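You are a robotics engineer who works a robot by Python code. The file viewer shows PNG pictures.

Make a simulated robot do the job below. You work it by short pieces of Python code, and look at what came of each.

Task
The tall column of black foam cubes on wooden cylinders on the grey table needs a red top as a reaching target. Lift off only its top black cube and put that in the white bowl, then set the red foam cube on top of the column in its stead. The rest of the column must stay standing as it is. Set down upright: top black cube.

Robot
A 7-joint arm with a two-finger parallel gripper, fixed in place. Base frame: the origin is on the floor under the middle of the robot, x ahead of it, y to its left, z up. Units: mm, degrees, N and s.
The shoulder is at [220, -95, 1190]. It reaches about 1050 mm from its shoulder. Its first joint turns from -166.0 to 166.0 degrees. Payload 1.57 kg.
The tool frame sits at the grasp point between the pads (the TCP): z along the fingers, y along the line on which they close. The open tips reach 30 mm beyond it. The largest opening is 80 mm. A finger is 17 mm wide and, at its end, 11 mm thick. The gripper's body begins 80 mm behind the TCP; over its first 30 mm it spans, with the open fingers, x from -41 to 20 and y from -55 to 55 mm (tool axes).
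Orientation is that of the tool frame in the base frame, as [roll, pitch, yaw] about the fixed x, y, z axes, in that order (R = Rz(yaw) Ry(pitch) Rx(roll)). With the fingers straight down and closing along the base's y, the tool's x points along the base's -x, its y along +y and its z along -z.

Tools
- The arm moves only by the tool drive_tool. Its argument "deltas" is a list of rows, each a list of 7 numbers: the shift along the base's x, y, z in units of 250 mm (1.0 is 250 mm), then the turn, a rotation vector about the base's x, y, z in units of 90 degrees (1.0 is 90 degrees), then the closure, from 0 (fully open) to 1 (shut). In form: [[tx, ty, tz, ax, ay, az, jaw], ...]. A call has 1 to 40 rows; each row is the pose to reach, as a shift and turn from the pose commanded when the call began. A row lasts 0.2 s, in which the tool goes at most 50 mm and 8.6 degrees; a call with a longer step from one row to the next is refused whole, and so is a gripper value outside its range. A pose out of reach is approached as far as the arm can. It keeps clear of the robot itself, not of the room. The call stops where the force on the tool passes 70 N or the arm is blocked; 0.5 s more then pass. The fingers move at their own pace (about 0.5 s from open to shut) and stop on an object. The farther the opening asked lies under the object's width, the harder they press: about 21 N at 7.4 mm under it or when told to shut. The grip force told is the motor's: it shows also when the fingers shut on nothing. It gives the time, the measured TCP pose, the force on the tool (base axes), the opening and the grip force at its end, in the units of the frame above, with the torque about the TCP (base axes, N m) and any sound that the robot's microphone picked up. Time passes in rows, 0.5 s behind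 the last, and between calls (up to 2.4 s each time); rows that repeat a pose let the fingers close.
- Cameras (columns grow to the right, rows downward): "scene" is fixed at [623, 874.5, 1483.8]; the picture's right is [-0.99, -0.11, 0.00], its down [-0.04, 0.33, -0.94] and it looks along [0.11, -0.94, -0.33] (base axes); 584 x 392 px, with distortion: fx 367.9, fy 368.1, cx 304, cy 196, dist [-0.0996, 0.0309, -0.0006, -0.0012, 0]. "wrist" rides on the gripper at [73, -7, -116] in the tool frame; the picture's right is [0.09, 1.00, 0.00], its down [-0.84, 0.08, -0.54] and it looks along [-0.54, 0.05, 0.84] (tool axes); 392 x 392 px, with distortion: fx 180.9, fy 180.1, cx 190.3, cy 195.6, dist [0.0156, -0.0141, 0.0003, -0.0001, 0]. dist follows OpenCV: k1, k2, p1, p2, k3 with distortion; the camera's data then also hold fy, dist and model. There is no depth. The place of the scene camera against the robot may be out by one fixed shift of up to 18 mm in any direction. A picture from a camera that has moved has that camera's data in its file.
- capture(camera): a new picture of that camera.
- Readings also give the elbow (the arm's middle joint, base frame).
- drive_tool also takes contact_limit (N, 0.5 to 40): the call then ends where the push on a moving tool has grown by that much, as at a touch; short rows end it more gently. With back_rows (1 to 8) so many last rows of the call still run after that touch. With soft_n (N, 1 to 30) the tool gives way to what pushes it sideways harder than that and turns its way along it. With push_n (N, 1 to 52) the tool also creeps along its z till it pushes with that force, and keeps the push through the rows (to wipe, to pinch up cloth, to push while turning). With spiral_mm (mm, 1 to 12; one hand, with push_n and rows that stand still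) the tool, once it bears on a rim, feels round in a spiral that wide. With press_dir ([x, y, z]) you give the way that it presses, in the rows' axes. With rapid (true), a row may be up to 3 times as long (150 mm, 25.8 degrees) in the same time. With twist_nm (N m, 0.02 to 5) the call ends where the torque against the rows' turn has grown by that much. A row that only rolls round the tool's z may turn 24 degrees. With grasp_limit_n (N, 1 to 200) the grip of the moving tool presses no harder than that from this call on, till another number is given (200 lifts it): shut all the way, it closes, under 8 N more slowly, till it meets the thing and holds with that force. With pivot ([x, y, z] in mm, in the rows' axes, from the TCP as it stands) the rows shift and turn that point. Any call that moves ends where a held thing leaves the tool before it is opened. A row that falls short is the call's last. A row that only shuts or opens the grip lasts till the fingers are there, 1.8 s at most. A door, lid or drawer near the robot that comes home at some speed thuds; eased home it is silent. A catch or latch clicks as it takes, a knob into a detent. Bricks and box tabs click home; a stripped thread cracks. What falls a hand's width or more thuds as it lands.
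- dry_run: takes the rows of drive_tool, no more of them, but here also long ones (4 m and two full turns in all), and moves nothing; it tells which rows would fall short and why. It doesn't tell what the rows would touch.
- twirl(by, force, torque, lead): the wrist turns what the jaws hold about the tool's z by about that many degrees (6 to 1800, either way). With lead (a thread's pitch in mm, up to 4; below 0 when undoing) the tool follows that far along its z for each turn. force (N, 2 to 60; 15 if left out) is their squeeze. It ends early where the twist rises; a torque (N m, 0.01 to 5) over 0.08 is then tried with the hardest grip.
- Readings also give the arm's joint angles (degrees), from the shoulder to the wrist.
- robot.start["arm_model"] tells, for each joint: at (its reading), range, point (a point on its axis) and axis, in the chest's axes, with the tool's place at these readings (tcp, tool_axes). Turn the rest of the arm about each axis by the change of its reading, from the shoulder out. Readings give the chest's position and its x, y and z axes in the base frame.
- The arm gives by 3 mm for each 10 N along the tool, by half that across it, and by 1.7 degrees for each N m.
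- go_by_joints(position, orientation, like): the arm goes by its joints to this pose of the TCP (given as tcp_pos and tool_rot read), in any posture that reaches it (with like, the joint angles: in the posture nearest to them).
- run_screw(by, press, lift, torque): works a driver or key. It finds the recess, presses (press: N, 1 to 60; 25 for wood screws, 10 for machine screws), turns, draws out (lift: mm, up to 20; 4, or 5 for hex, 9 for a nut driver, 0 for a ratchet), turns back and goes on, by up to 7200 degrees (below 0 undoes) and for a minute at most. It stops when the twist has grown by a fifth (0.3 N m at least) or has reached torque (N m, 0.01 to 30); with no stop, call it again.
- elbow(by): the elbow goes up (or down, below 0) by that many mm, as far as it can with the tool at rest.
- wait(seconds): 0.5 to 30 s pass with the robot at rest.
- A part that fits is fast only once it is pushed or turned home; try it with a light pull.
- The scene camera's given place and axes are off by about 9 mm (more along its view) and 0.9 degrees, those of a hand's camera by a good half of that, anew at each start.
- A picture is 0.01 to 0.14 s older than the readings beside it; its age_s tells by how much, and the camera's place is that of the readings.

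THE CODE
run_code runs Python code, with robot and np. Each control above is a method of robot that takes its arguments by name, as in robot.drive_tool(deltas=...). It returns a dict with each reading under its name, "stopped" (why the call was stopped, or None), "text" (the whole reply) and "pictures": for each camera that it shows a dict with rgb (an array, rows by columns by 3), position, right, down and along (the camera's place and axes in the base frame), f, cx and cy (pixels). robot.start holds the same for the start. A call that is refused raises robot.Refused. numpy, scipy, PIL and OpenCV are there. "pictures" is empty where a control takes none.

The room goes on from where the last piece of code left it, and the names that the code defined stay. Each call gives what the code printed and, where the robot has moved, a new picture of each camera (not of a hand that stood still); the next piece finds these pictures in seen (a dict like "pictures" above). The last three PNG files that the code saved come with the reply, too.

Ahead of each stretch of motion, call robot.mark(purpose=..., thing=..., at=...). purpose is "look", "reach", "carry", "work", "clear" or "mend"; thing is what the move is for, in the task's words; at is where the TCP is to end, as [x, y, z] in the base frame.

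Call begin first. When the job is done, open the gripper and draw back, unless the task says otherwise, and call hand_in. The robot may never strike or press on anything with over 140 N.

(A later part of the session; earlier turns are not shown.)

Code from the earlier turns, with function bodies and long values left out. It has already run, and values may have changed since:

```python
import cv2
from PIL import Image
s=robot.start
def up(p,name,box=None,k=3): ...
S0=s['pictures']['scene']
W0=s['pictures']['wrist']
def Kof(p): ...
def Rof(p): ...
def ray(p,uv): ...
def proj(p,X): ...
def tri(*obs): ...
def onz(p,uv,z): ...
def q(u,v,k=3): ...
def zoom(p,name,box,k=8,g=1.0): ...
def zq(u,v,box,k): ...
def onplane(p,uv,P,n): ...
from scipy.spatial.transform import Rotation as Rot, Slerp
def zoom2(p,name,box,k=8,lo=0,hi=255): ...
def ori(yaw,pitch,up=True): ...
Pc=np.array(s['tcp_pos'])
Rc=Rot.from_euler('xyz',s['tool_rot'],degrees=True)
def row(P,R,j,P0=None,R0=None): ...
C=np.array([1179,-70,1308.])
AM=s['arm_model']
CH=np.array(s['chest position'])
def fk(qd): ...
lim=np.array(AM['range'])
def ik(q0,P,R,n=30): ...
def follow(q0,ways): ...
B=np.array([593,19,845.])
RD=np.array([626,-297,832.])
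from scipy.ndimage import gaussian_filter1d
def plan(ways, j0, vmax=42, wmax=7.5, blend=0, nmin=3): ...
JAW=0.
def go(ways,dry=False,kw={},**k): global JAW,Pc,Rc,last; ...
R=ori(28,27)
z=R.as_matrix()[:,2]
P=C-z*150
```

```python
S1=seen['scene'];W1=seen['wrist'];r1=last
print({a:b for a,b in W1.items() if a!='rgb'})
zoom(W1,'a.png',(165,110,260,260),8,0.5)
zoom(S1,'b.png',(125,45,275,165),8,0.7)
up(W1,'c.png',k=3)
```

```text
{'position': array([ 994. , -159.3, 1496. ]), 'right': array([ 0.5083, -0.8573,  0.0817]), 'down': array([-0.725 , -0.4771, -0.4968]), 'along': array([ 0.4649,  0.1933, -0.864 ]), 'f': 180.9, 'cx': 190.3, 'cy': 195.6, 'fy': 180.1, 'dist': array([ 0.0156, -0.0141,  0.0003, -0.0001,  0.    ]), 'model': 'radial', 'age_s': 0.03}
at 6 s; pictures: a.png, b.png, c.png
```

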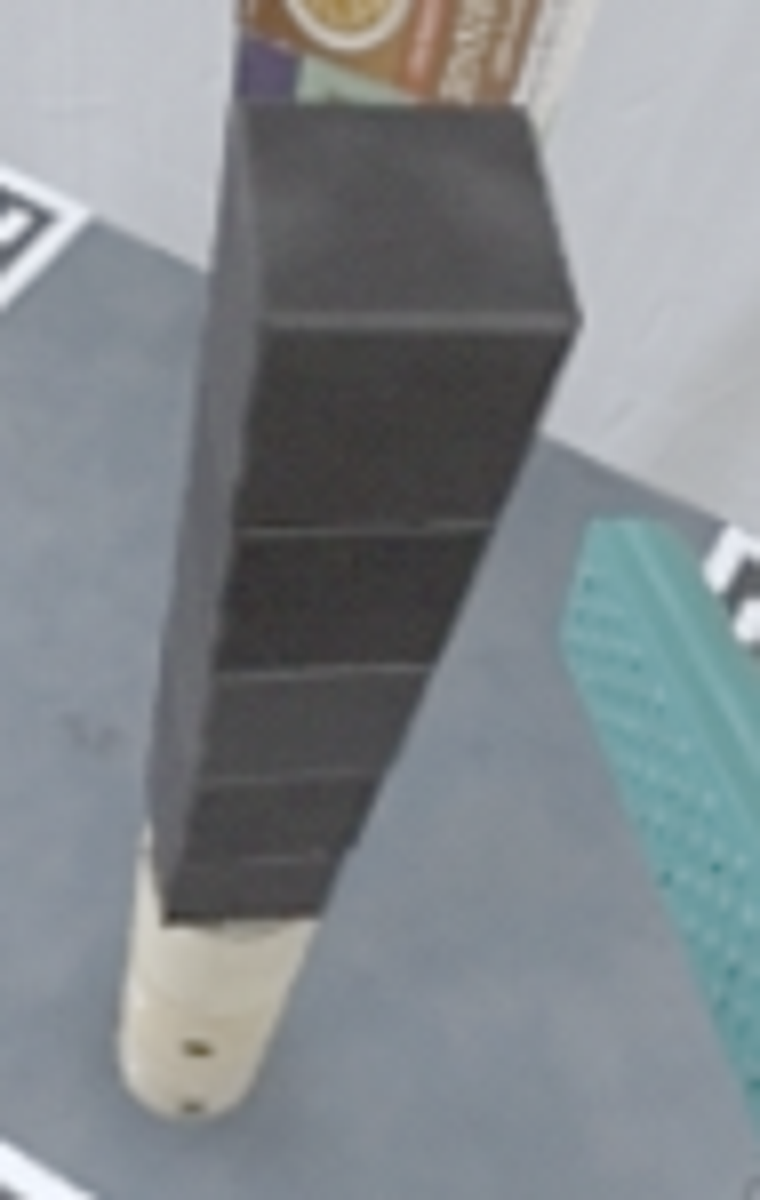

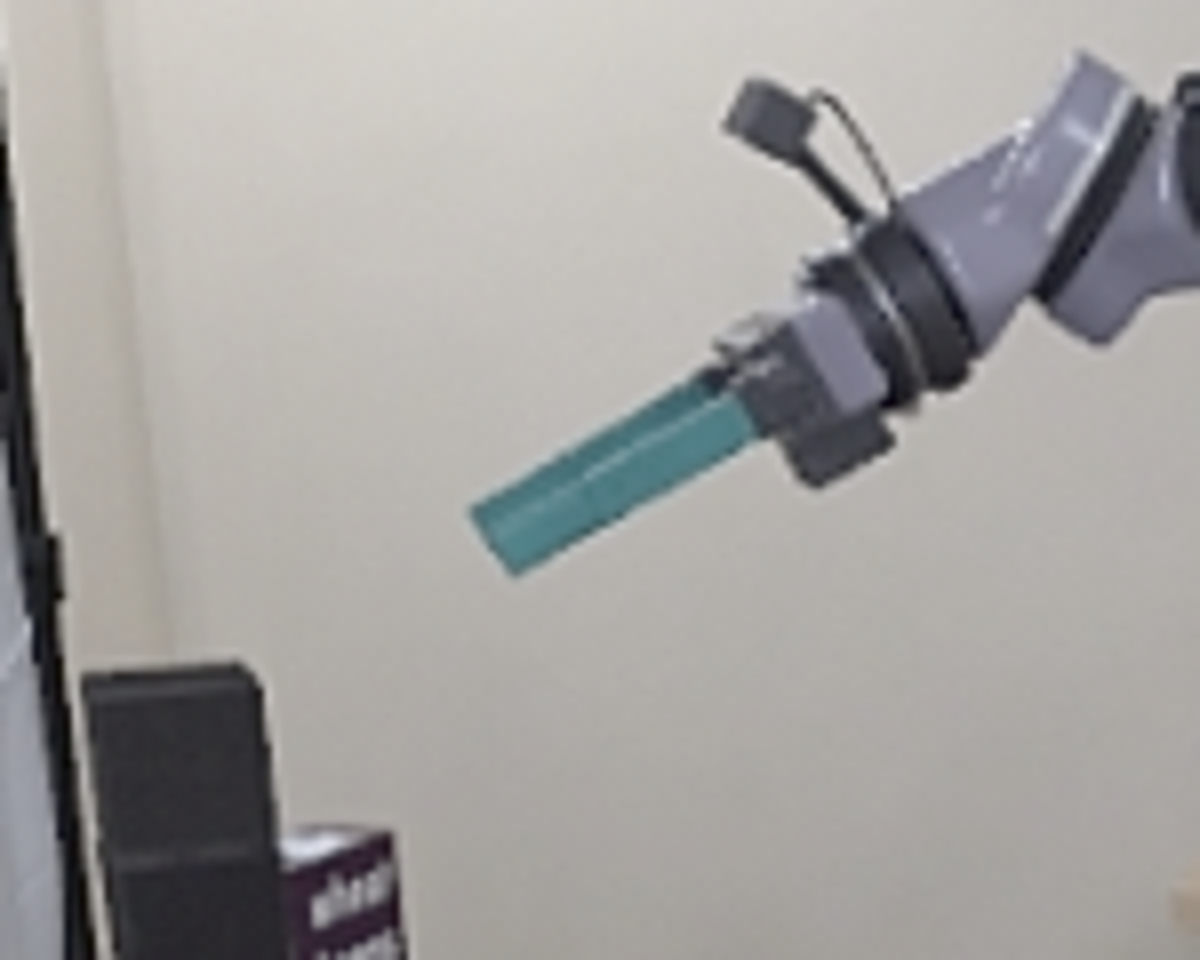

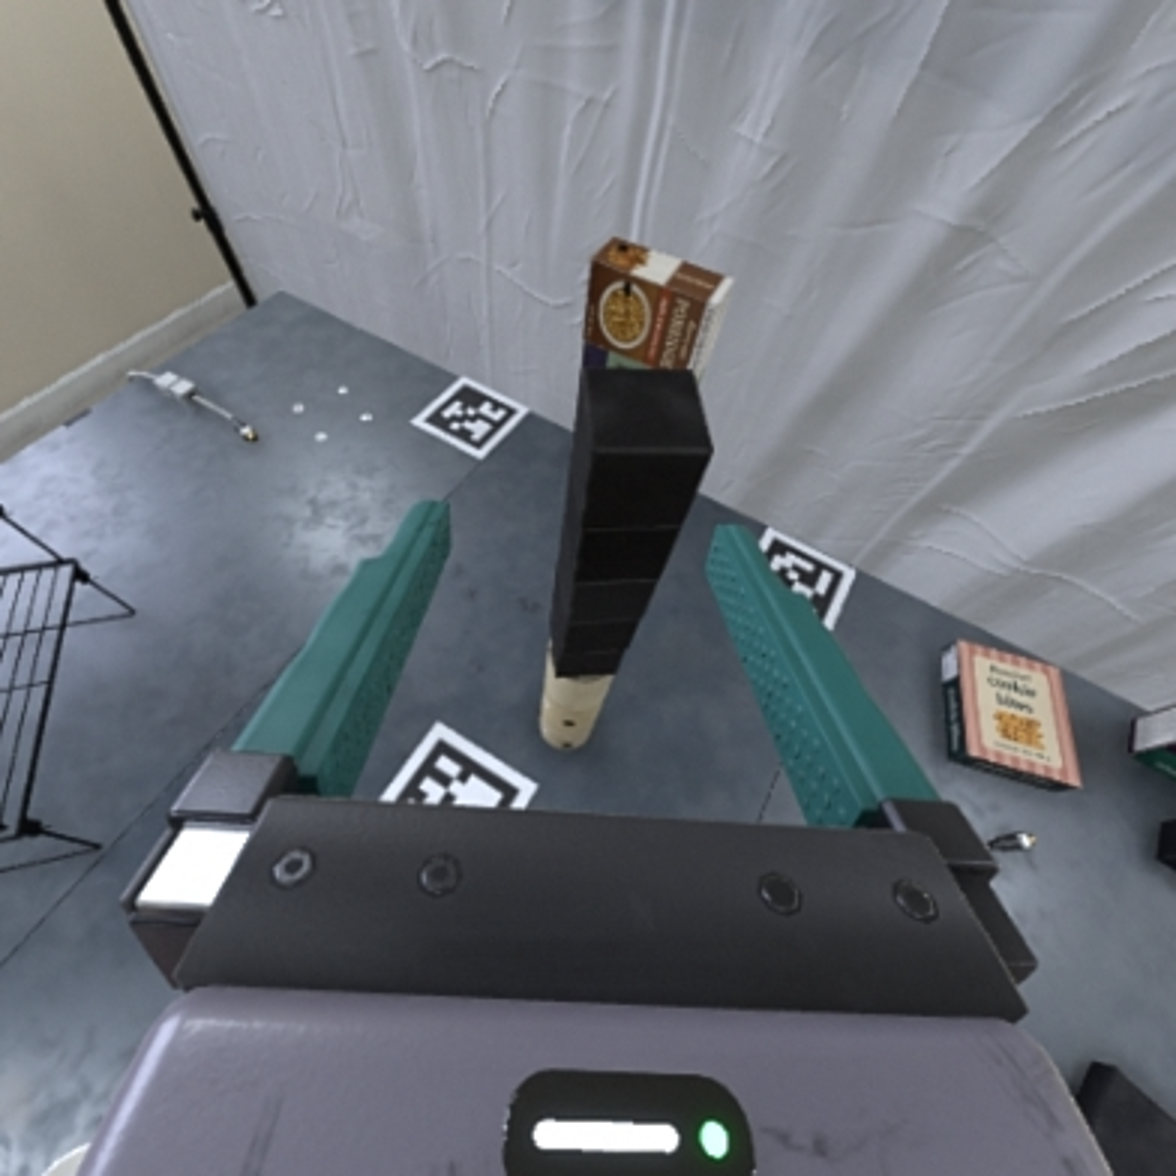

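```python
def pose(r): return np.array(r['tcp_pos']),Rot.from_euler('xyz',r['tool_rot'],degrees=True)
bw=(165,110);bs=(125,120)
print('far left top',tri((W1,zq(234,101,bw,8)),(S0,zq(148,163,bs,14))))
print('near left top',tri((W1,zq(263,320,bw,8)),(S0,zq(440,145,bs,14))))
print('near left 2',tri((W1,zq(236,532,bw,8)),(S0,zq(478,438,bs,14))))
print('near left 3',tri((W1,zq(215,678,bw,8)),(S0,zq(525,712,bs,14))))
print('near left bottom',tri((W1,zq(163,925,bw,8)),(S0,zq(321,672,(115,115),6))))
for uv in [(234,101),(263,320),(583,322),(527,103)]: print(onz(W1,zq(*uv,bw,8),1326))
P1,R1=pose(r1)
tips=np.array([[8.5,-40,30],[-8.5,-40,30],[8.5,-51,30],[8.5,40,30],[-8.5,40,30],[8.5,51,30],[-8.5,-51,30],[-8.5,51,30]])
def overlay(p,name,box,k,pts=None,lines=None,g=0.7):
    a=((p['rgb'].astype(float)/255)**g*255).astype(np.uint8)
    im=np.array(Image.fromarray(a).crop(box).resize(((box[2]-box[0])*k,(box[3]-box[1])*k),Image.BICUBIC))
    f=lambda X:((proj(p,X)+.5-box[:2])*k-.5).round().astype(int)
    if pts is not None:
        for u in f(pts): cv2.circle(im,tuple(int(v) for v in u),3,(255,0,0),-1)
    for l in (lines or []): cv2.polylines(im,[f(l).astype(np.int32)],False,(255,255,0),1,cv2.LINE_AA)
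    Image.fromarray(im).save(name)
overlay(W1,'a.png',(125,155,265,205),10,R1.apply(tips)+P1)
overlay(S1,'b.png',(175,80,235,130),16,R1.apply(tips)+P1)
P0,R0=pose(s)
overlay(S0,'c.png',(450,70,510,125),16,R0.apply(tips)+P0)
```

```text
far left top (array([1196.4,  -61.9, 1325.1]), [np.float64(2.2), np.float64(2.2)])
near left top (array([1151.5,  -93.2, 1324.9]), [np.float64(1.0), np.float64(1.0)])
near left 2 (array([1152.2,  -94.4, 1265.3]), [np.float64(0.1), np.float64(0.1)])
near left 3 (array([1151.3,  -95.7, 1207.6]), [np.float64(1.3), np.float64(1.3)])
near left bottom (array([1154.1,  -91.2, 1030.9]), [np.float64(2.2), np.float64(2.2)])
[1192.2  -63.8 1326. ]
[1149.2  -94.1 1326. ]
[1179.3 -137.6 1326. ]
[1223.8 -107.4 1326. ]
at 6 s; pictures: a.png, b.png, c.png
```

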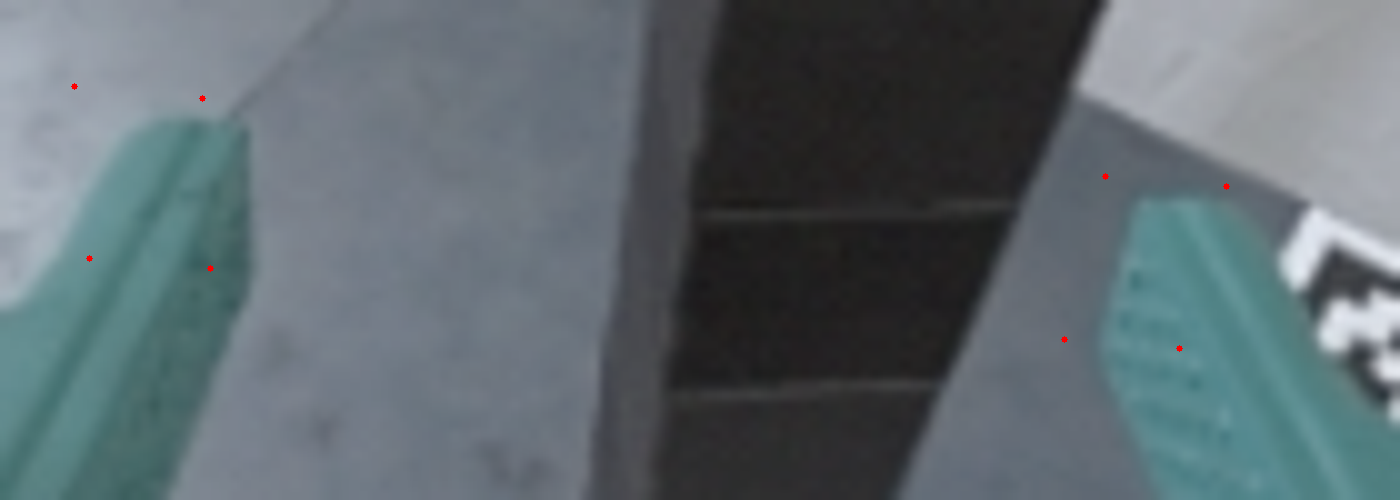

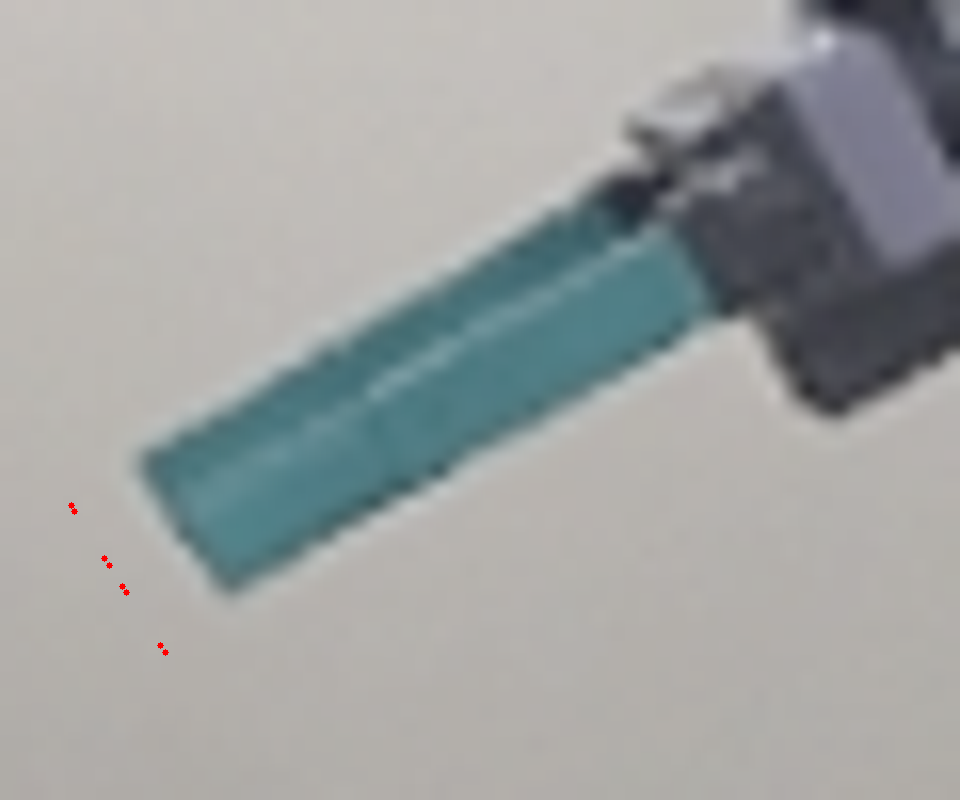

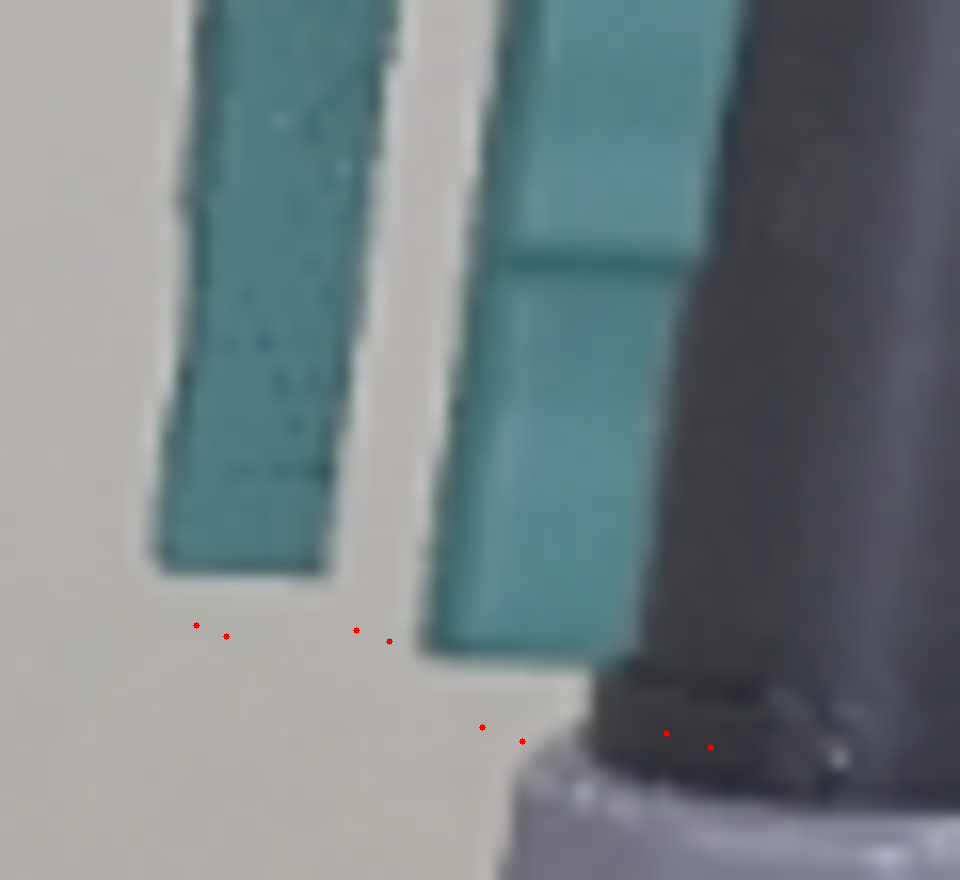

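```python
def tiles(name,items,k=10,g=0.7):
    ims=[]
    for p,box in items:
        a=((p['rgb'].astype(float)/255)**g*255).astype(np.uint8)
        ims.append(Image.fromarray(a).crop(box).resize(((box[2]-box[0])*k,(box[3]-box[1])*k),Image.BICUBIC))
    W=max(i.width for i in ims);H=sum(i.height for i in ims);o=Image.new('RGB',(W,H));y=0
    for i in ims:o.paste(i,(0,y));print(name,'tile y',y);y+=i.height
    o.save(name)
tiles('a.png',[(S0,(60,205,200,280)),(S0,(175,285,255,320))])
tiles('b.png',[(W1,(245,168,370,290))])
tiles('c.png',[(W1,(120,235,190,275)),(W0,(25,198,155,285))])
```

```text
a.png tile y 0
a.png tile y 750
b.png tile y 0
c.png tile y 0
c.png tile y 400
at 6 s; pictures: a.png, b.png, c.png
```

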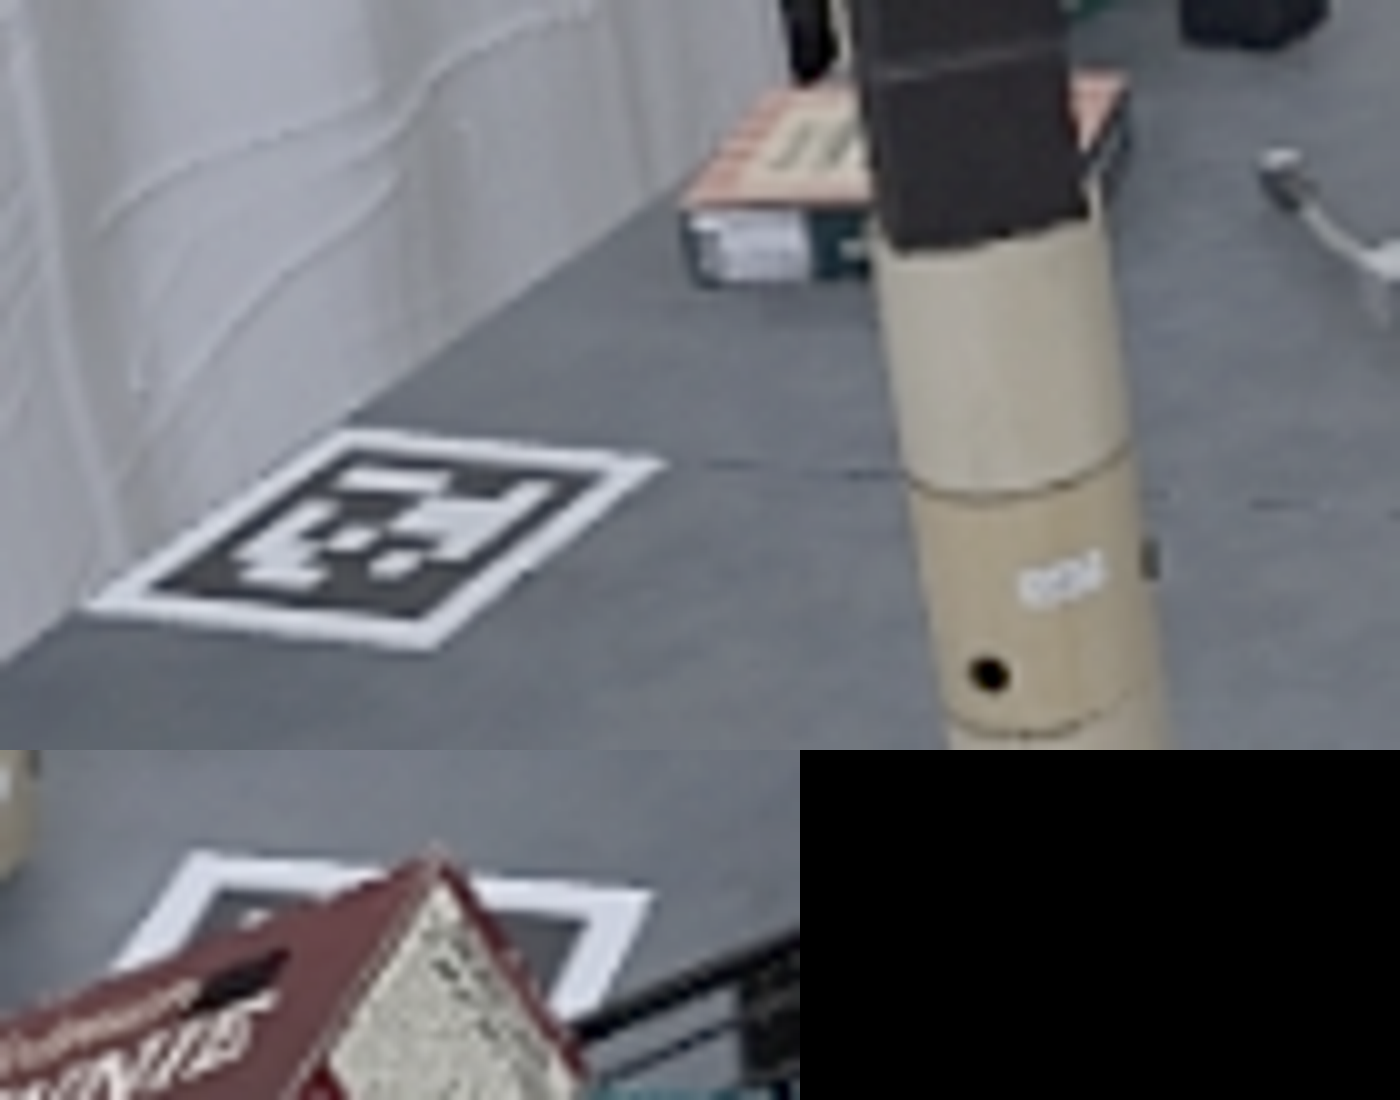

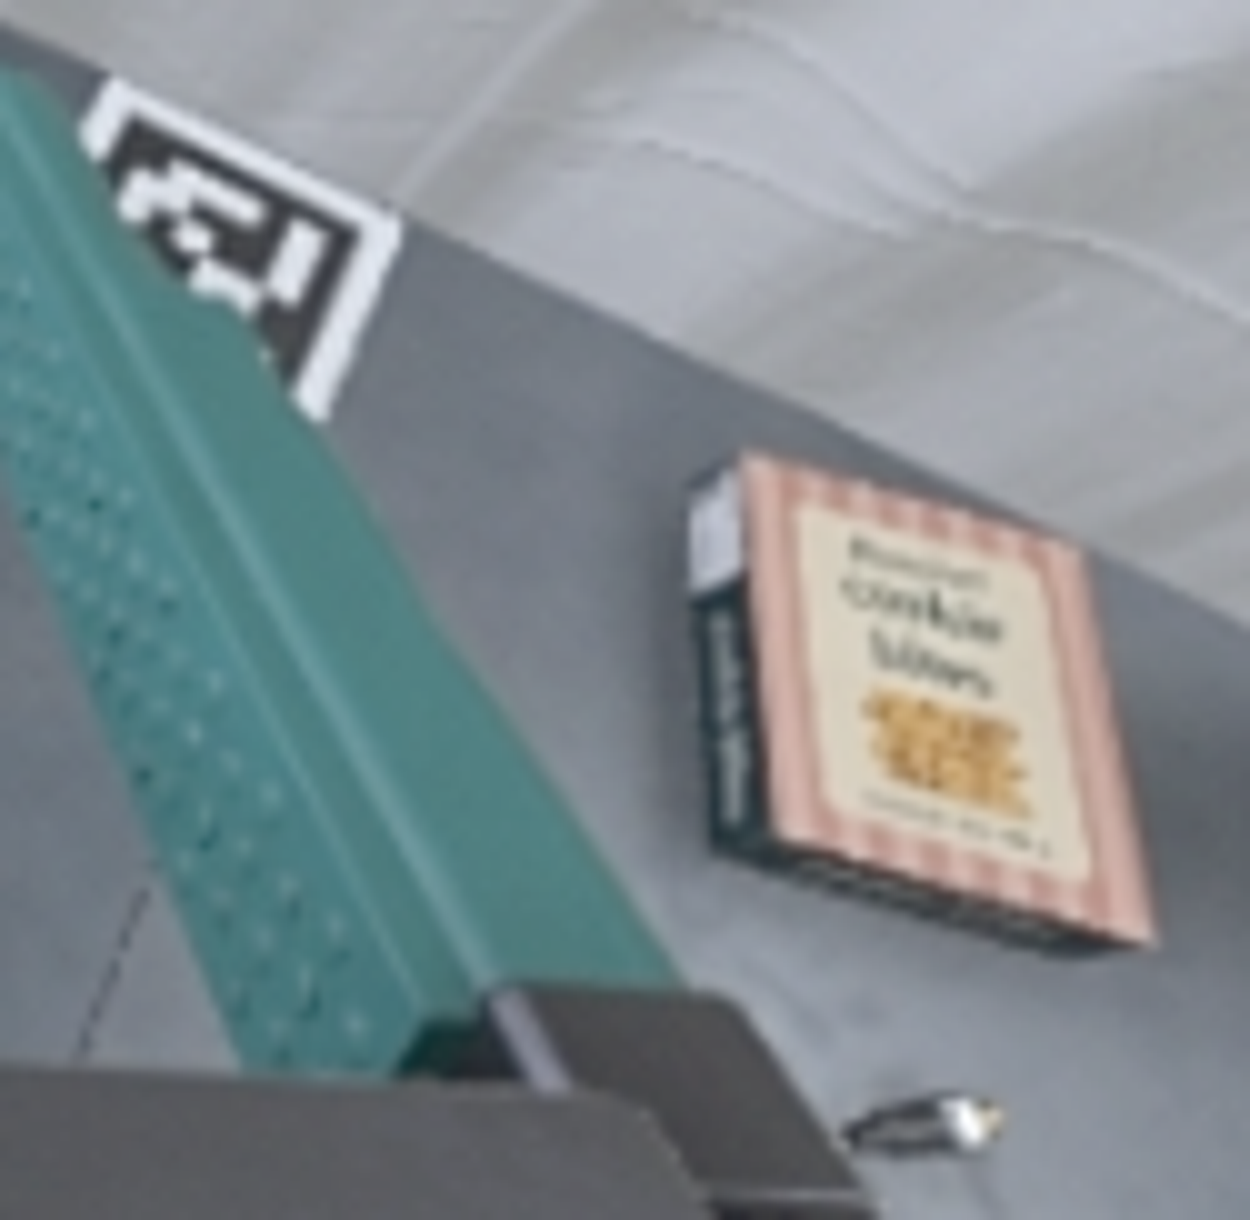

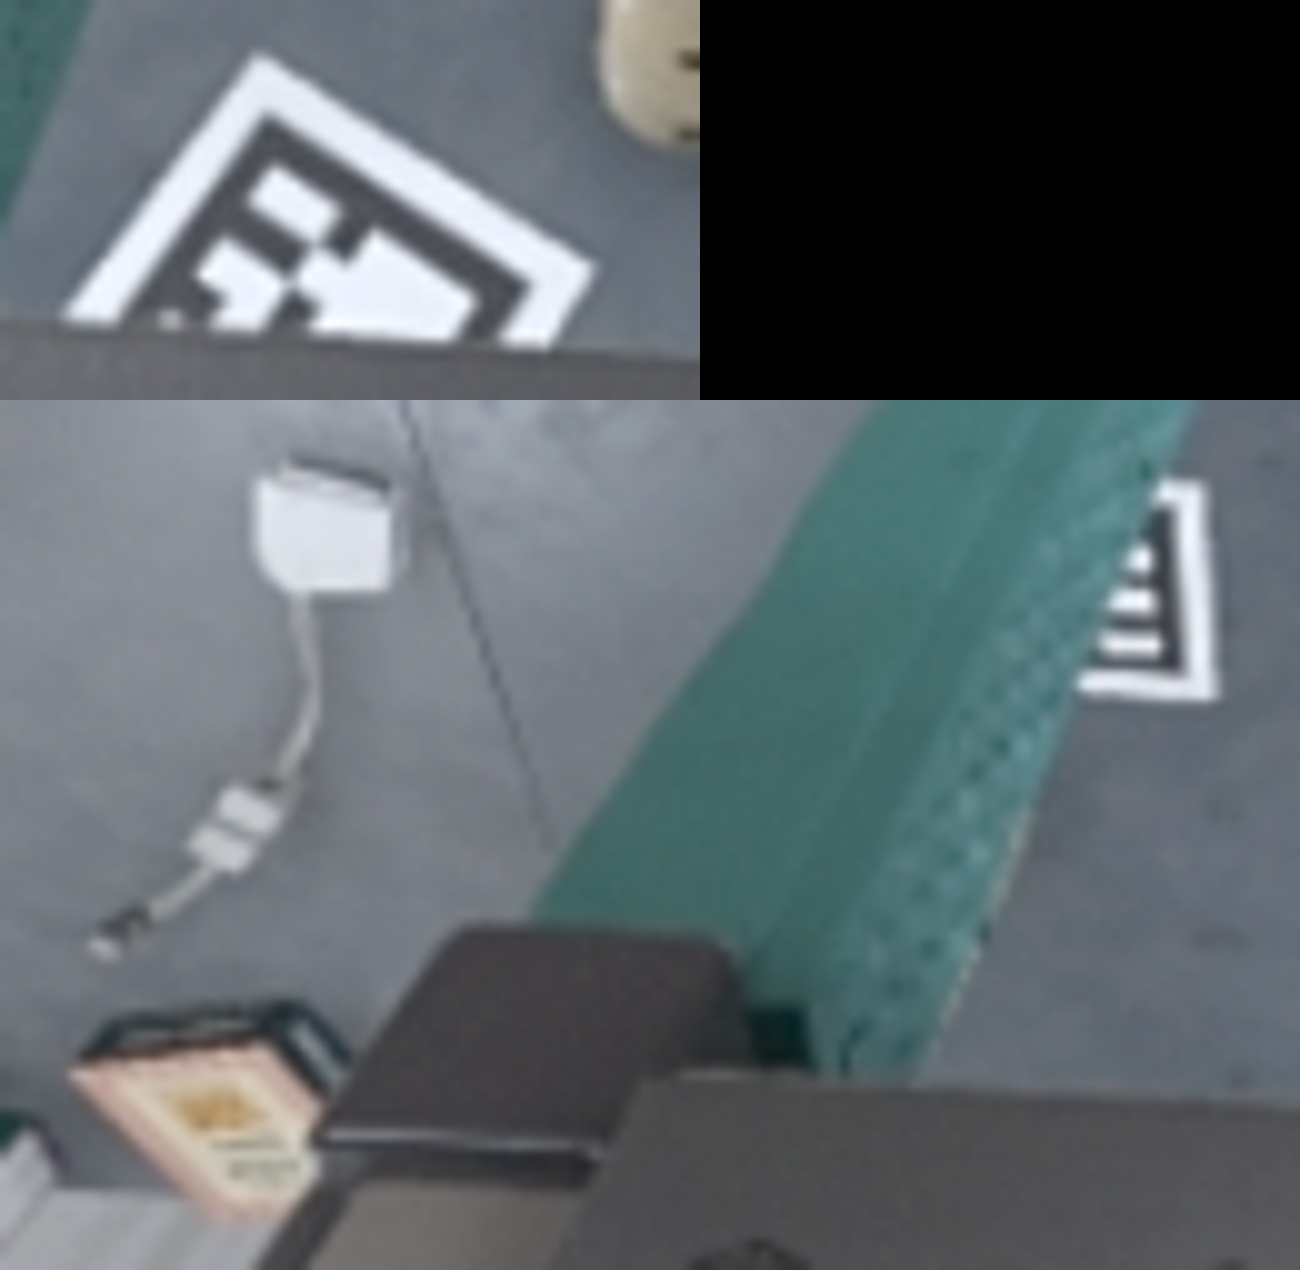

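```python
from scipy.optimize import least_squares
def corr(p,d):
    R=Rof(p);U,_,Vt=np.linalg.svd(R);R=U@Vt
    o=dict(p);o['position']=np.array(p['position'])+R@d[:3]
    R2=R@Rot.from_rotvec(np.radians(d[3:6])).as_matrix()
    o['right'],o['down'],o['along']=R2.T;return o
V={'S0':S0,'S1':S1,'W0':W0,'W1':W1}
sa=lambda u,v:zq(u,v,(60,205),10); sb=lambda u,v:zq(u,v-750,(175,285),10)
wa=lambda u,v:zq(u,v,(245,168),10); wb=lambda u,v:zq(u,v,(120,235),10); w0=lambda u,v:zq(u,v-400,(25,198),10)
s9=lambda u,v:zq(u,v,(275,230),9); w9=lambda u,v:zq(u,v,(25,110),9)
LM={ # name:(on table, obs)
'tB1':(1,[('S0',sa(78,608)),('W1',wa(112,73))]),
'tB1i':(1,[('S0',sa(147,590)),('W1',wa(128,112))]),
'tB2':(1,[('S0',sa(337,427)),('W1',wa(404,219))]),
'tB2i':(1,[('S0',sa(345,447)),('W1',wa(360,232))]),
'tA1':(1,[('S0',sb(192,850)),('W1',wb(597,265))]),
'tA1i':(1,[('S0',sb(220,888)),('W1',wb(532,284))]),
'tA2':(1,[('W0',w0(1220,701)),('W1',wb(259,52))]),
'tA2i':(1,[('W0',w0(1187,676)),('W1',wb(270,113))]),
'ck1':(0,[('S0',sa(683,203)),('W1',wa(742,452))]),
'ck2':(0,[('S0',sa(1130,75)),('W1',wa(1158,945)),('W0',w0(68,1073))]),
'ck3':(0,[('W1',wa(777,835)),('W0',w0(265,1042))]),
'ck4':(0,[('S0',sa(778,85)),('W1',wa(1080,550)),('W0',w0(222,1222))]),
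'plug':(0,[('S0',sa(1278,158)),('W1',wa(968,1122)),('W0',w0(103,944))]),
'seam':(1,[('S0',q(1141,802)),('W0',q(101,309))]),
'blue':(0,[('S0',s9(233,170)),('W0',w9(212,606))]),
'hole':(0,[('S0',sa(1150,560)),('W1',zq(197,1048,bw,8))]),
}
# box corners: (box, sx, sy, level (0 top, -1 bottom ...), view, uv, sigma)
w8=lambda u,v:zq(u,v,bw,8); s14=lambda u,v:zq(u,v,bs,14); s6=lambda u,v:zq(u,v,(115,115),6)
BO=[('k',1,1,0,'W1',w8(234,101),.5),('k',-1,1,0,'W1',w8(263,320),.5),('k',-1,-1,0,'W1',w8(583,322),.5),('k',1,-1,0,'W1',w8(527,103),.5),
('k',-1,1,-1,'W1',w8(236,532),.6),('k',-1,-1,-1,'W1',w8(498,523),.6),
('k',1,1,0,'S0',s14(148,163),.6),('k',-1,1,0,'S0',s14(440,145),.6),('k',-1,1,-1,'S0',s14(478,438),.6),('k',1,1,-1,'S0',s14(190,462),.6),
('k',-1,1,-5,'S0',s6(321,672),1.5),('k',1,1,-5,'S0',s6(205,690),1.5),('k',-1,1,-5,'W1',w8(163,925),1.5),('k',-1,-1,-5,'W1',w8(320,918),1.5),
('r',1,1,0,'S0',s9(503,268),.6),('r',-1,1,0,'S0',s9(632,285),.6),('r',-1,-1,0,'S0',s9(675,225),.6),('r',1,-1,0,'S0',s9(545,207),.6),('r',1,1,-1,'S0',s9(500,393),.6),('r',-1,1,-1,'S0',s9(635,413),.6),
('r',-1,-1,0,'W0',w9(128,250),.6),('r',-1,1,0,'W0',w9(265,290),.6),('r',1,1,0,'W0',w9(270,403),.6),('r',1,-1,0,'W0',w9(140,362),.6),('r',-1,1,-1,'W0',w9(340,255),.6),('r',1,1,-1,'W0',w9(345,360),.6),('r',-1,-1,-1,'W0',w9(213,220),.6)]
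wt=lambda u,v:zq(u,v,(125,155),10)
POSE={'S0':pose(s),'W0':pose(s),'S1':pose(r1),'W1':pose(r1)}
# tips: view, sx, y, uv
TP=[('W1',1,-39.9,wt(247,120)),('W1',-1,-39.9,wt(253,285)),('W1',1,39.9,wt(1135,198)),('W1',-1,39.9,wt(1098,355)),
('S1',1,39.9,zq(135,460,(175,80),16)),('S1',-1,-48,zq(230,598,(175,80),16)),
('S0',-1,-39.9,zq(163,574,(450,70),16)),('S0',1,-39.9,zq(328,578,(450,70),16)),('S0',-1,39.9,zq(417,655,(450,70),16))]
def bpt(b,sx,sy,l):
    c,sn=np.cos(np.radians(b[3])),np.sin(np.radians(b[3]));x,y=sx*b[4]/2,sy*b[4]/2
    return np.array([b[0]+c*x-sn*y,b[1]+sn*x+c*y,b[2]+l*b[5]])
BOX={'k':[1186,-101,1325,35,54,58],'r':[626,-297,848,-13,54,54]}
def ba(verbose=True):
    global DS,DW,ZT,BOX,CV,TIP
    names=list(LM);bn=list(BOX);nb=15+6*len(bn)
    x0=np.r_[np.zeros(12),794,30,8.5,np.concatenate([BOX[b] for b in bn]),np.concatenate([tri(*[(V[v],uv) for v,uv in LM[n][1]])[0] for n in names])]
    def res(x,lab=False):
        cv={k:corr(p,x[:6] if k[0]=='S' else x[6:12]) for k,p in V.items()}
        o=[('prS',x[:6]/[10,10,14,.7,.7,.7]),('prW',x[6:12]/[3.5,3.5,4.5,.4,.4,.4]),('tip',np.array([(x[13]-30)/1,(x[14]-8.5)/.4]))]
        bx={b:x[15+6*i:21+6*i] for i,b in enumerate(bn)}
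        o.append(('rz',np.array([(bx['r'][2]-bx['r'][5]-x[12]-.5)/.7])))
        for i,n in enumerate(names):
            X=x[nb+3*i:nb+3+3*i]
            if LM[n][0]:o.append((n+'z',np.array([(X[2]-x[12])/.7])))
            for v,uv in LM[n][1]:o.append((n+v,(proj(cv[v],X)[0]-uv)/.5))
        for b,sx,sy,l,v,uv,sg in BO:o.append(((b,sx,sy,l,v),(proj(cv[v],bpt(bx[b],sx,sy,l))[0]-uv)/sg))
        for v,sx,y,uv in TP:
            P_,R_=POSE[v];o.append((('tip',v,sx,y),(proj(cv[v],P_+R_.apply([sx*x[14],y,x[13]]))[0]-uv)/(.5 if v[0]=='W' else .7)))
        return (o,cv,bx) if lab else np.concatenate([a for _,a in o])
    f=least_squares(res,x0,loss='soft_l1',f_scale=1.5,x_scale='jac');x=f.x
    sd=np.sqrt(np.diag(np.linalg.pinv(f.jac.T@f.jac)))
    o,CV,BOX=res(x,True);DS,DW,ZT,TIP=x[:6],x[6:12],x[12],x[13:15]
    np.set_printoptions(suppress=True,precision=2)
    print('DS',DS,sd[:6]);print('DW',DW,sd[6:12]);print('zt,tip',x[12:15],sd[12:15])
    for i,b in enumerate(bn):print(b,BOX[b],sd[15+6*i:21+6*i])
    print('rms',np.sqrt(np.mean(f.fun**2)),[(n,a) for n,a in o if abs(a).max()>1.8])
ba()
```

```text
DS [  4.32  10.03 -16.33  -0.13  -0.38  -0.28] [4.05 2.77 2.79 0.16 0.23 0.09]
DW [-2.41 -0.92 -2.07  0.22 -0.34  0.05] [0.33 0.67 1.17 0.09 0.06 0.19]
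zt,tip [759.34  29.95   8.39] [2.82 0.93 0.21]
k [1199.66  -92.32 1315.22   34.95   57.2    59.93] [1.53 0.77 1.25 0.6  0.64 0.62]
r [ 628.74 -323.3   818.46  -13.79   56.61   58.65] [1.81 2.66 3.2  1.17 1.11 1.69]
rms 0.4280979179344088 []
at 6 s; pictures: none, as the robot has not moved
```

```python
RIM=[('S0',s9(*uv)) for uv in [(432,720),(908,745),(665,588),(680,878),(500,622),(830,638),(500,828),(850,828)]]+[('W0',w9(*uv)) for uv in [(731,290),(875,150),(1071,335),(930,481),(780,185),(1010,212),(1030,440),(790,420)]]
def fitrim():
    f=least_squares(lambda x:[np.linalg.norm((lambda o,d:o+d*(x[2]-o[2])/d[2])(*ray(CV[v],uv))[:2]-x[:2])-x[3] for v,uv in RIM],[593,10,830,75]);print(f.x,f.fun);return f.x
BW=fitrim()
print([onz(CV['W0'],w9(*uv),ZT+6) for uv in [(875,280),(1008,300),(945,357),(935,222)]])
k=BOX['k']
def graspP(b,yaw,back=14,upz=14):
    return np.array([b[0]-back*np.cos(np.radians(yaw)),b[1]-back*np.sin(np.radians(yaw)),b[2]-30+upz])
for pitch in (18,20,22,24,26,28):
    R=ori(35,pitch);G=graspP(k,35)
    w=G-R.apply([0,0,225])-np.array([220.3,-95,1190.6])
    print(pitch,np.linalg.norm(w).round(1),ik(r1['joint angles'],G,R)[0].round(0),robot.dry_run(deltas=[row(G,R,0),row(G+[0,0,12],R,0)])['text'])
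```

```text
[595.     5.24 826.17  75.81] [-1.98  1.69 -0.8  -0.08 -2.28 -0.23  0.23 -1.87  1.05  0.44  0.96  1.88
 -1.38  0.25 -0.52  2.64]
[array([595.1, -26.8, 765.3]), array([599.1,  37.5, 765.3]), array([631.1,   3.8, 765.3]), array([564.2,   5.2, 765.3])]
18 822.4 [  4.  71. -38.  18.  83.  64.  93.] every row is in reach
20 825.8 [  6.  73. -41.  11.  80.  64.  99.] every row is in reach
22 829.5 [-164.  -84. -147.    2. -164.  164. -172.] would fall short: row 1, 2 (row 1: the arm is stretched; short by 5.0 mm and 0.0 degrees; no clear posture reaches the last pose from here; it does with the tool turned by [6.0, -22.0, -20.0] degrees about the base axes)
24 833.3 [ 164.  118.  147.    2.  164. -164.  172.] would fall short: row 1, 2 (row 1: the arm is stretched; short by 10.0 mm and 0.0 degrees; no clear posture reaches the last pose from here; it does with the tool turned by [5.0, -22.0, -19.0] degrees about the base axes)
26 837.4 [-164.  -80. -145.    2. -146.  -78.  -27.] would fall short: row 1, 2 (row 1: the arm is stretched; short by 15.0 mm and 1.0 degrees; no clear posture reaches the last pose from here; it does with the tool turned by [5.0, -23.0, -19.0] degrees about the base axes)
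28 841.7 [  11.   85. -147.   19. -164.   89.  106.] would fall short: row 1, 2 (row 1: the arm is stretched; short by 20.0 mm and 1.0 degrees; no clear posture reaches the last pose from here; it does with the tool turned by [4.0, -23.0, -19.0] degrees about the base axes)
at 6 s; pictures: scene, wrist
```

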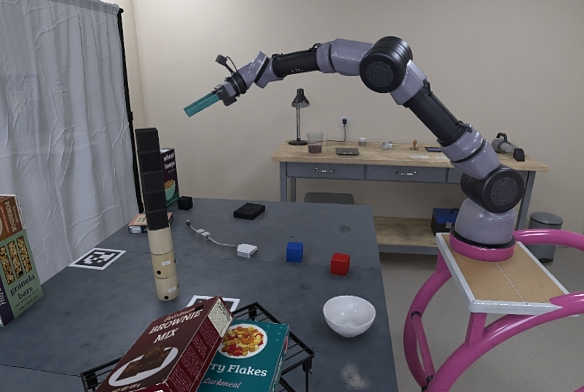

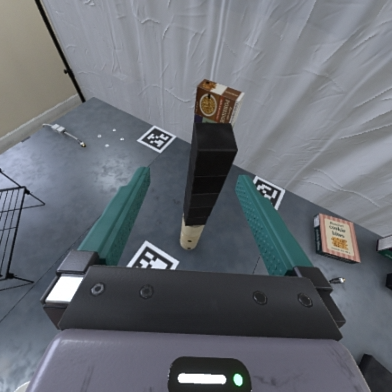

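```python
def sync(r):
    global Pc,Rc
    Pc,Rc=pose(r)
sync(r1)
RG=ori(35,19);G=graspP(BOX['k'],35,21,19);z=RG.apply([0,0,1]);print(G)
robot.mark(purpose='reach',thing='top black cube',at=[float(v) for v in G])
r2=go([(G-z*55,RG,0)],vmax=25);print(G-z*55)
```

```text
[1182.46 -104.37 1304.22]
6 rows; stopped: None
clock: 7.3
tcp_pos: [1140.3, -133.9, 1323.9]
tool_rot: [-179.3, -71.1, 34.1]
ft_force: [-0.5, 0.9, 0.0]
torque: [0.0, 0.0, 0.01]
opening: 79.8
finger_force: 0.1
joint angles: [-0.2, 56.8, -34.8, 44.8, 81.1, 68.6, 76.5]
elbow: [602.0, -117.2, 1401.8]
joints allow a turn about the tool's z of: [90.0, -250.0]
chest position: [221.1, -0.4, 1189.6]
chest axes: [[1.0, 0.0, -0.0012], [0.0, 1.0, 0.0008], [0.0012, -0.0008, 1.0]]
[1139.86 -134.19 1322.13]
at 7 s; pictures: scene, wrist
```

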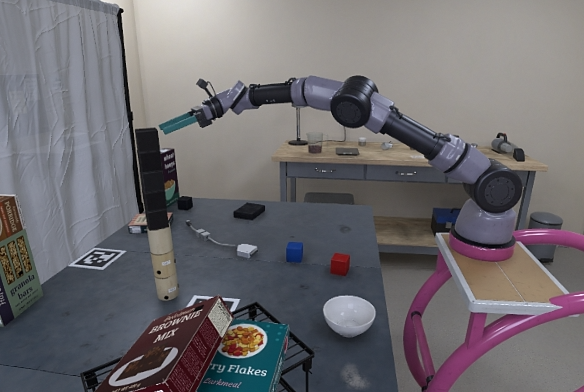

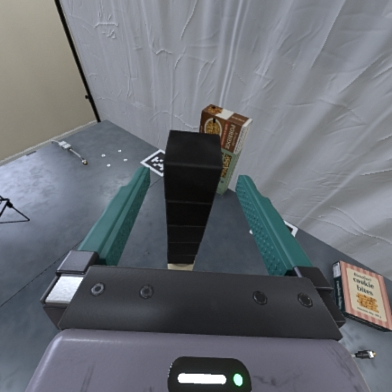

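```python
def addview(n,r):
    for c,k in (('S','scene'),('W','wrist')):
        V[c+n]=seen[k];POSE[c+n]=pose(r);CV[c+n]=corr(seen[k],DS if c=='S' else DW)
addview('2',r2)
def boxlines(b,levels=(0,-1)):
    cs=[(1,1),(-1,1),(-1,-1),(1,-1),(1,1)]
    return [np.array([bpt(b,*c,l) for c in cs]) for l in levels]+[np.array([bpt(b,*c,levels[0]),bpt(b,*c,levels[-1])]) for c in cs[:4]]
def tp(n): P_,R_=POSE['S'+n];return P_+R_.apply(tips)
overlay(CV['W2'],'a.png',(135,120,255,230),9,tp('2'),boxlines(BOX['k']),g=.5)
zoom(V['W2'],'b.png',(150,120,240,240),10,.45)
overlay(CV['S2'],'c.png',(125,100,205,175),12,tp('2'),boxlines(BOX['k']),g=.5)
```

```text
at 7 s; pictures: a.png, b.png, c.png
```

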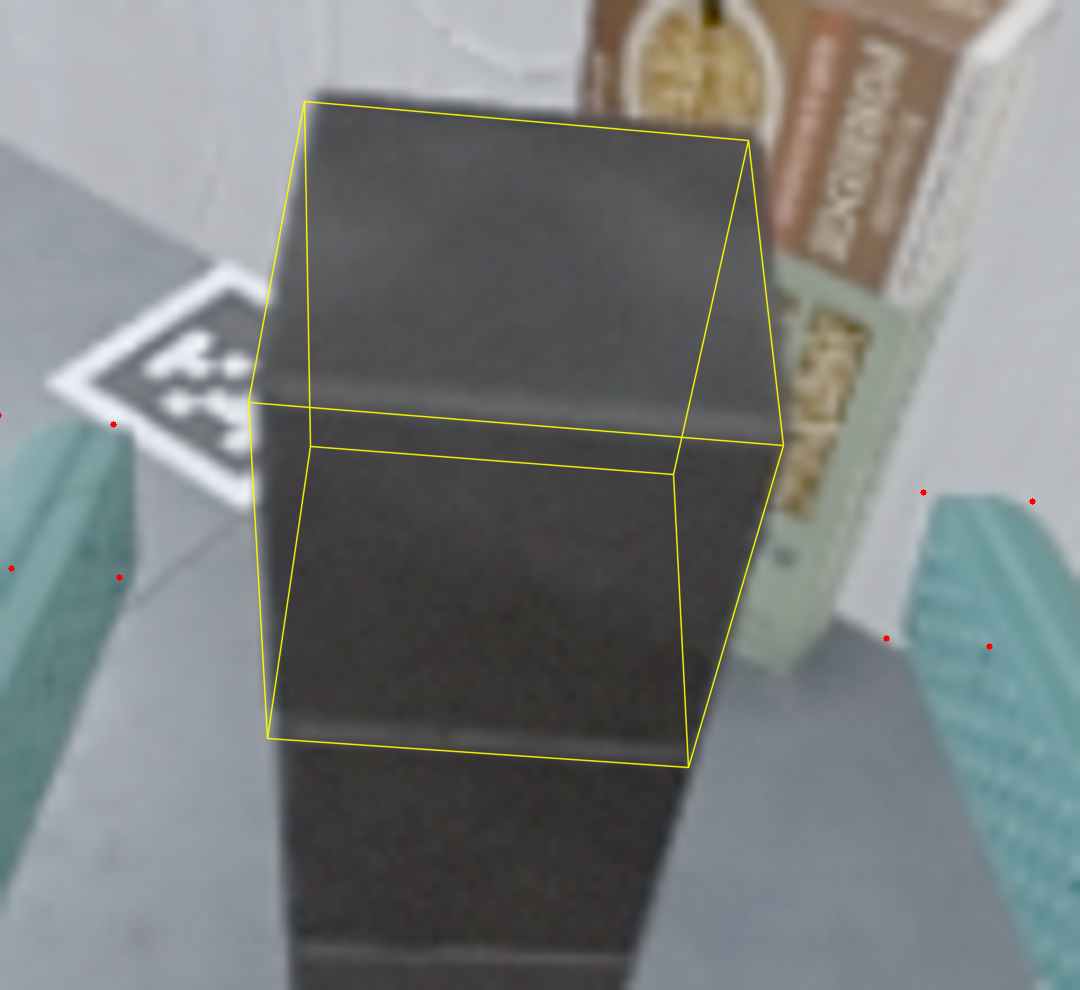

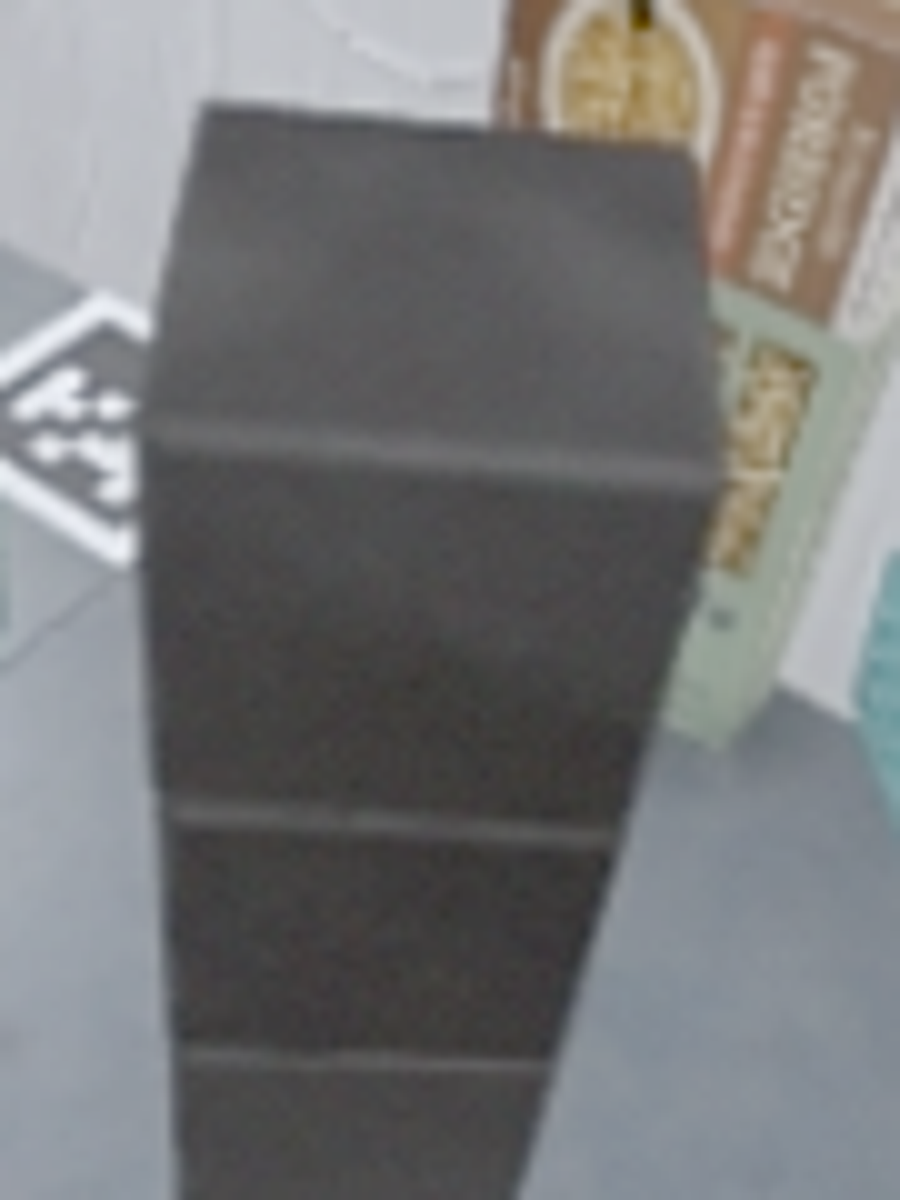

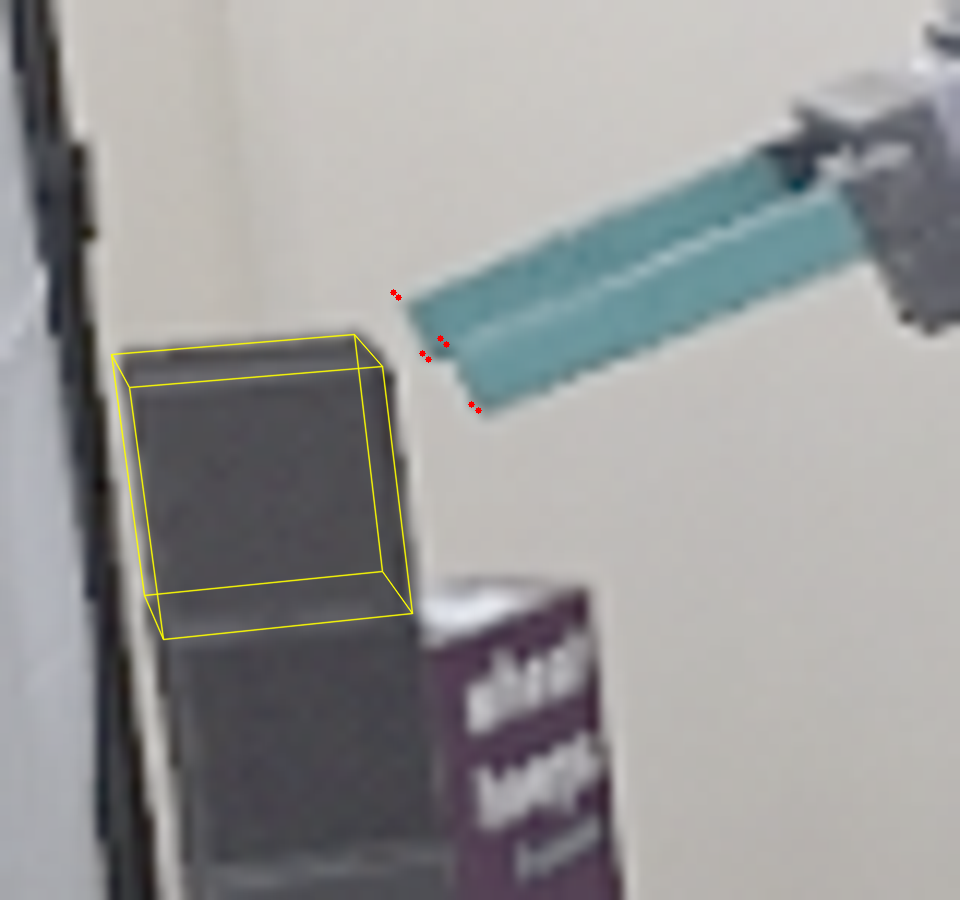

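```python
for n in '012':
    P_,R_=POSE['W'+n];p=V['W'+n]
    print(R_.inv().apply(p['position']-P_),(R_.inv()*Rot.from_matrix(Rof(p))).as_rotvec(degrees=True))
for i in range(3):
    c=robot.capture(camera='wrist');print(c.get('tcp_pos'),c.get('tool_rot'),c['pictures']['wrist']['position'],c['pictures']['wrist']['along'],np.abs(c['pictures']['wrist']['rgb'].astype(float)-V['W2']['rgb']).mean())
print(V['W2']['position'],c['text'])
```

```text
[  72.3   -8.6 -117.3] [-26.51 -24.13  82.2 ]
[  74.38   -5.96 -117.37] [-26.44 -24.27  82.12]
[  73.88   -5.02 -115.72] [-26.6  -24.12  82.15]
None None [1067.4 -178.9 1431.3] [ 0.54  0.31 -0.78] 0.9369012911286964
None None [1067.4 -178.9 1431.3] [ 0.54  0.31 -0.78] 13.220756542412884
None None [1067.4 -178.9 1431.3] [ 0.54  0.31 -0.78] 1.775065510898237
[1067.4 -178.9 1431.3] taken
at 7 s; pictures: none, as the robot has not moved
```

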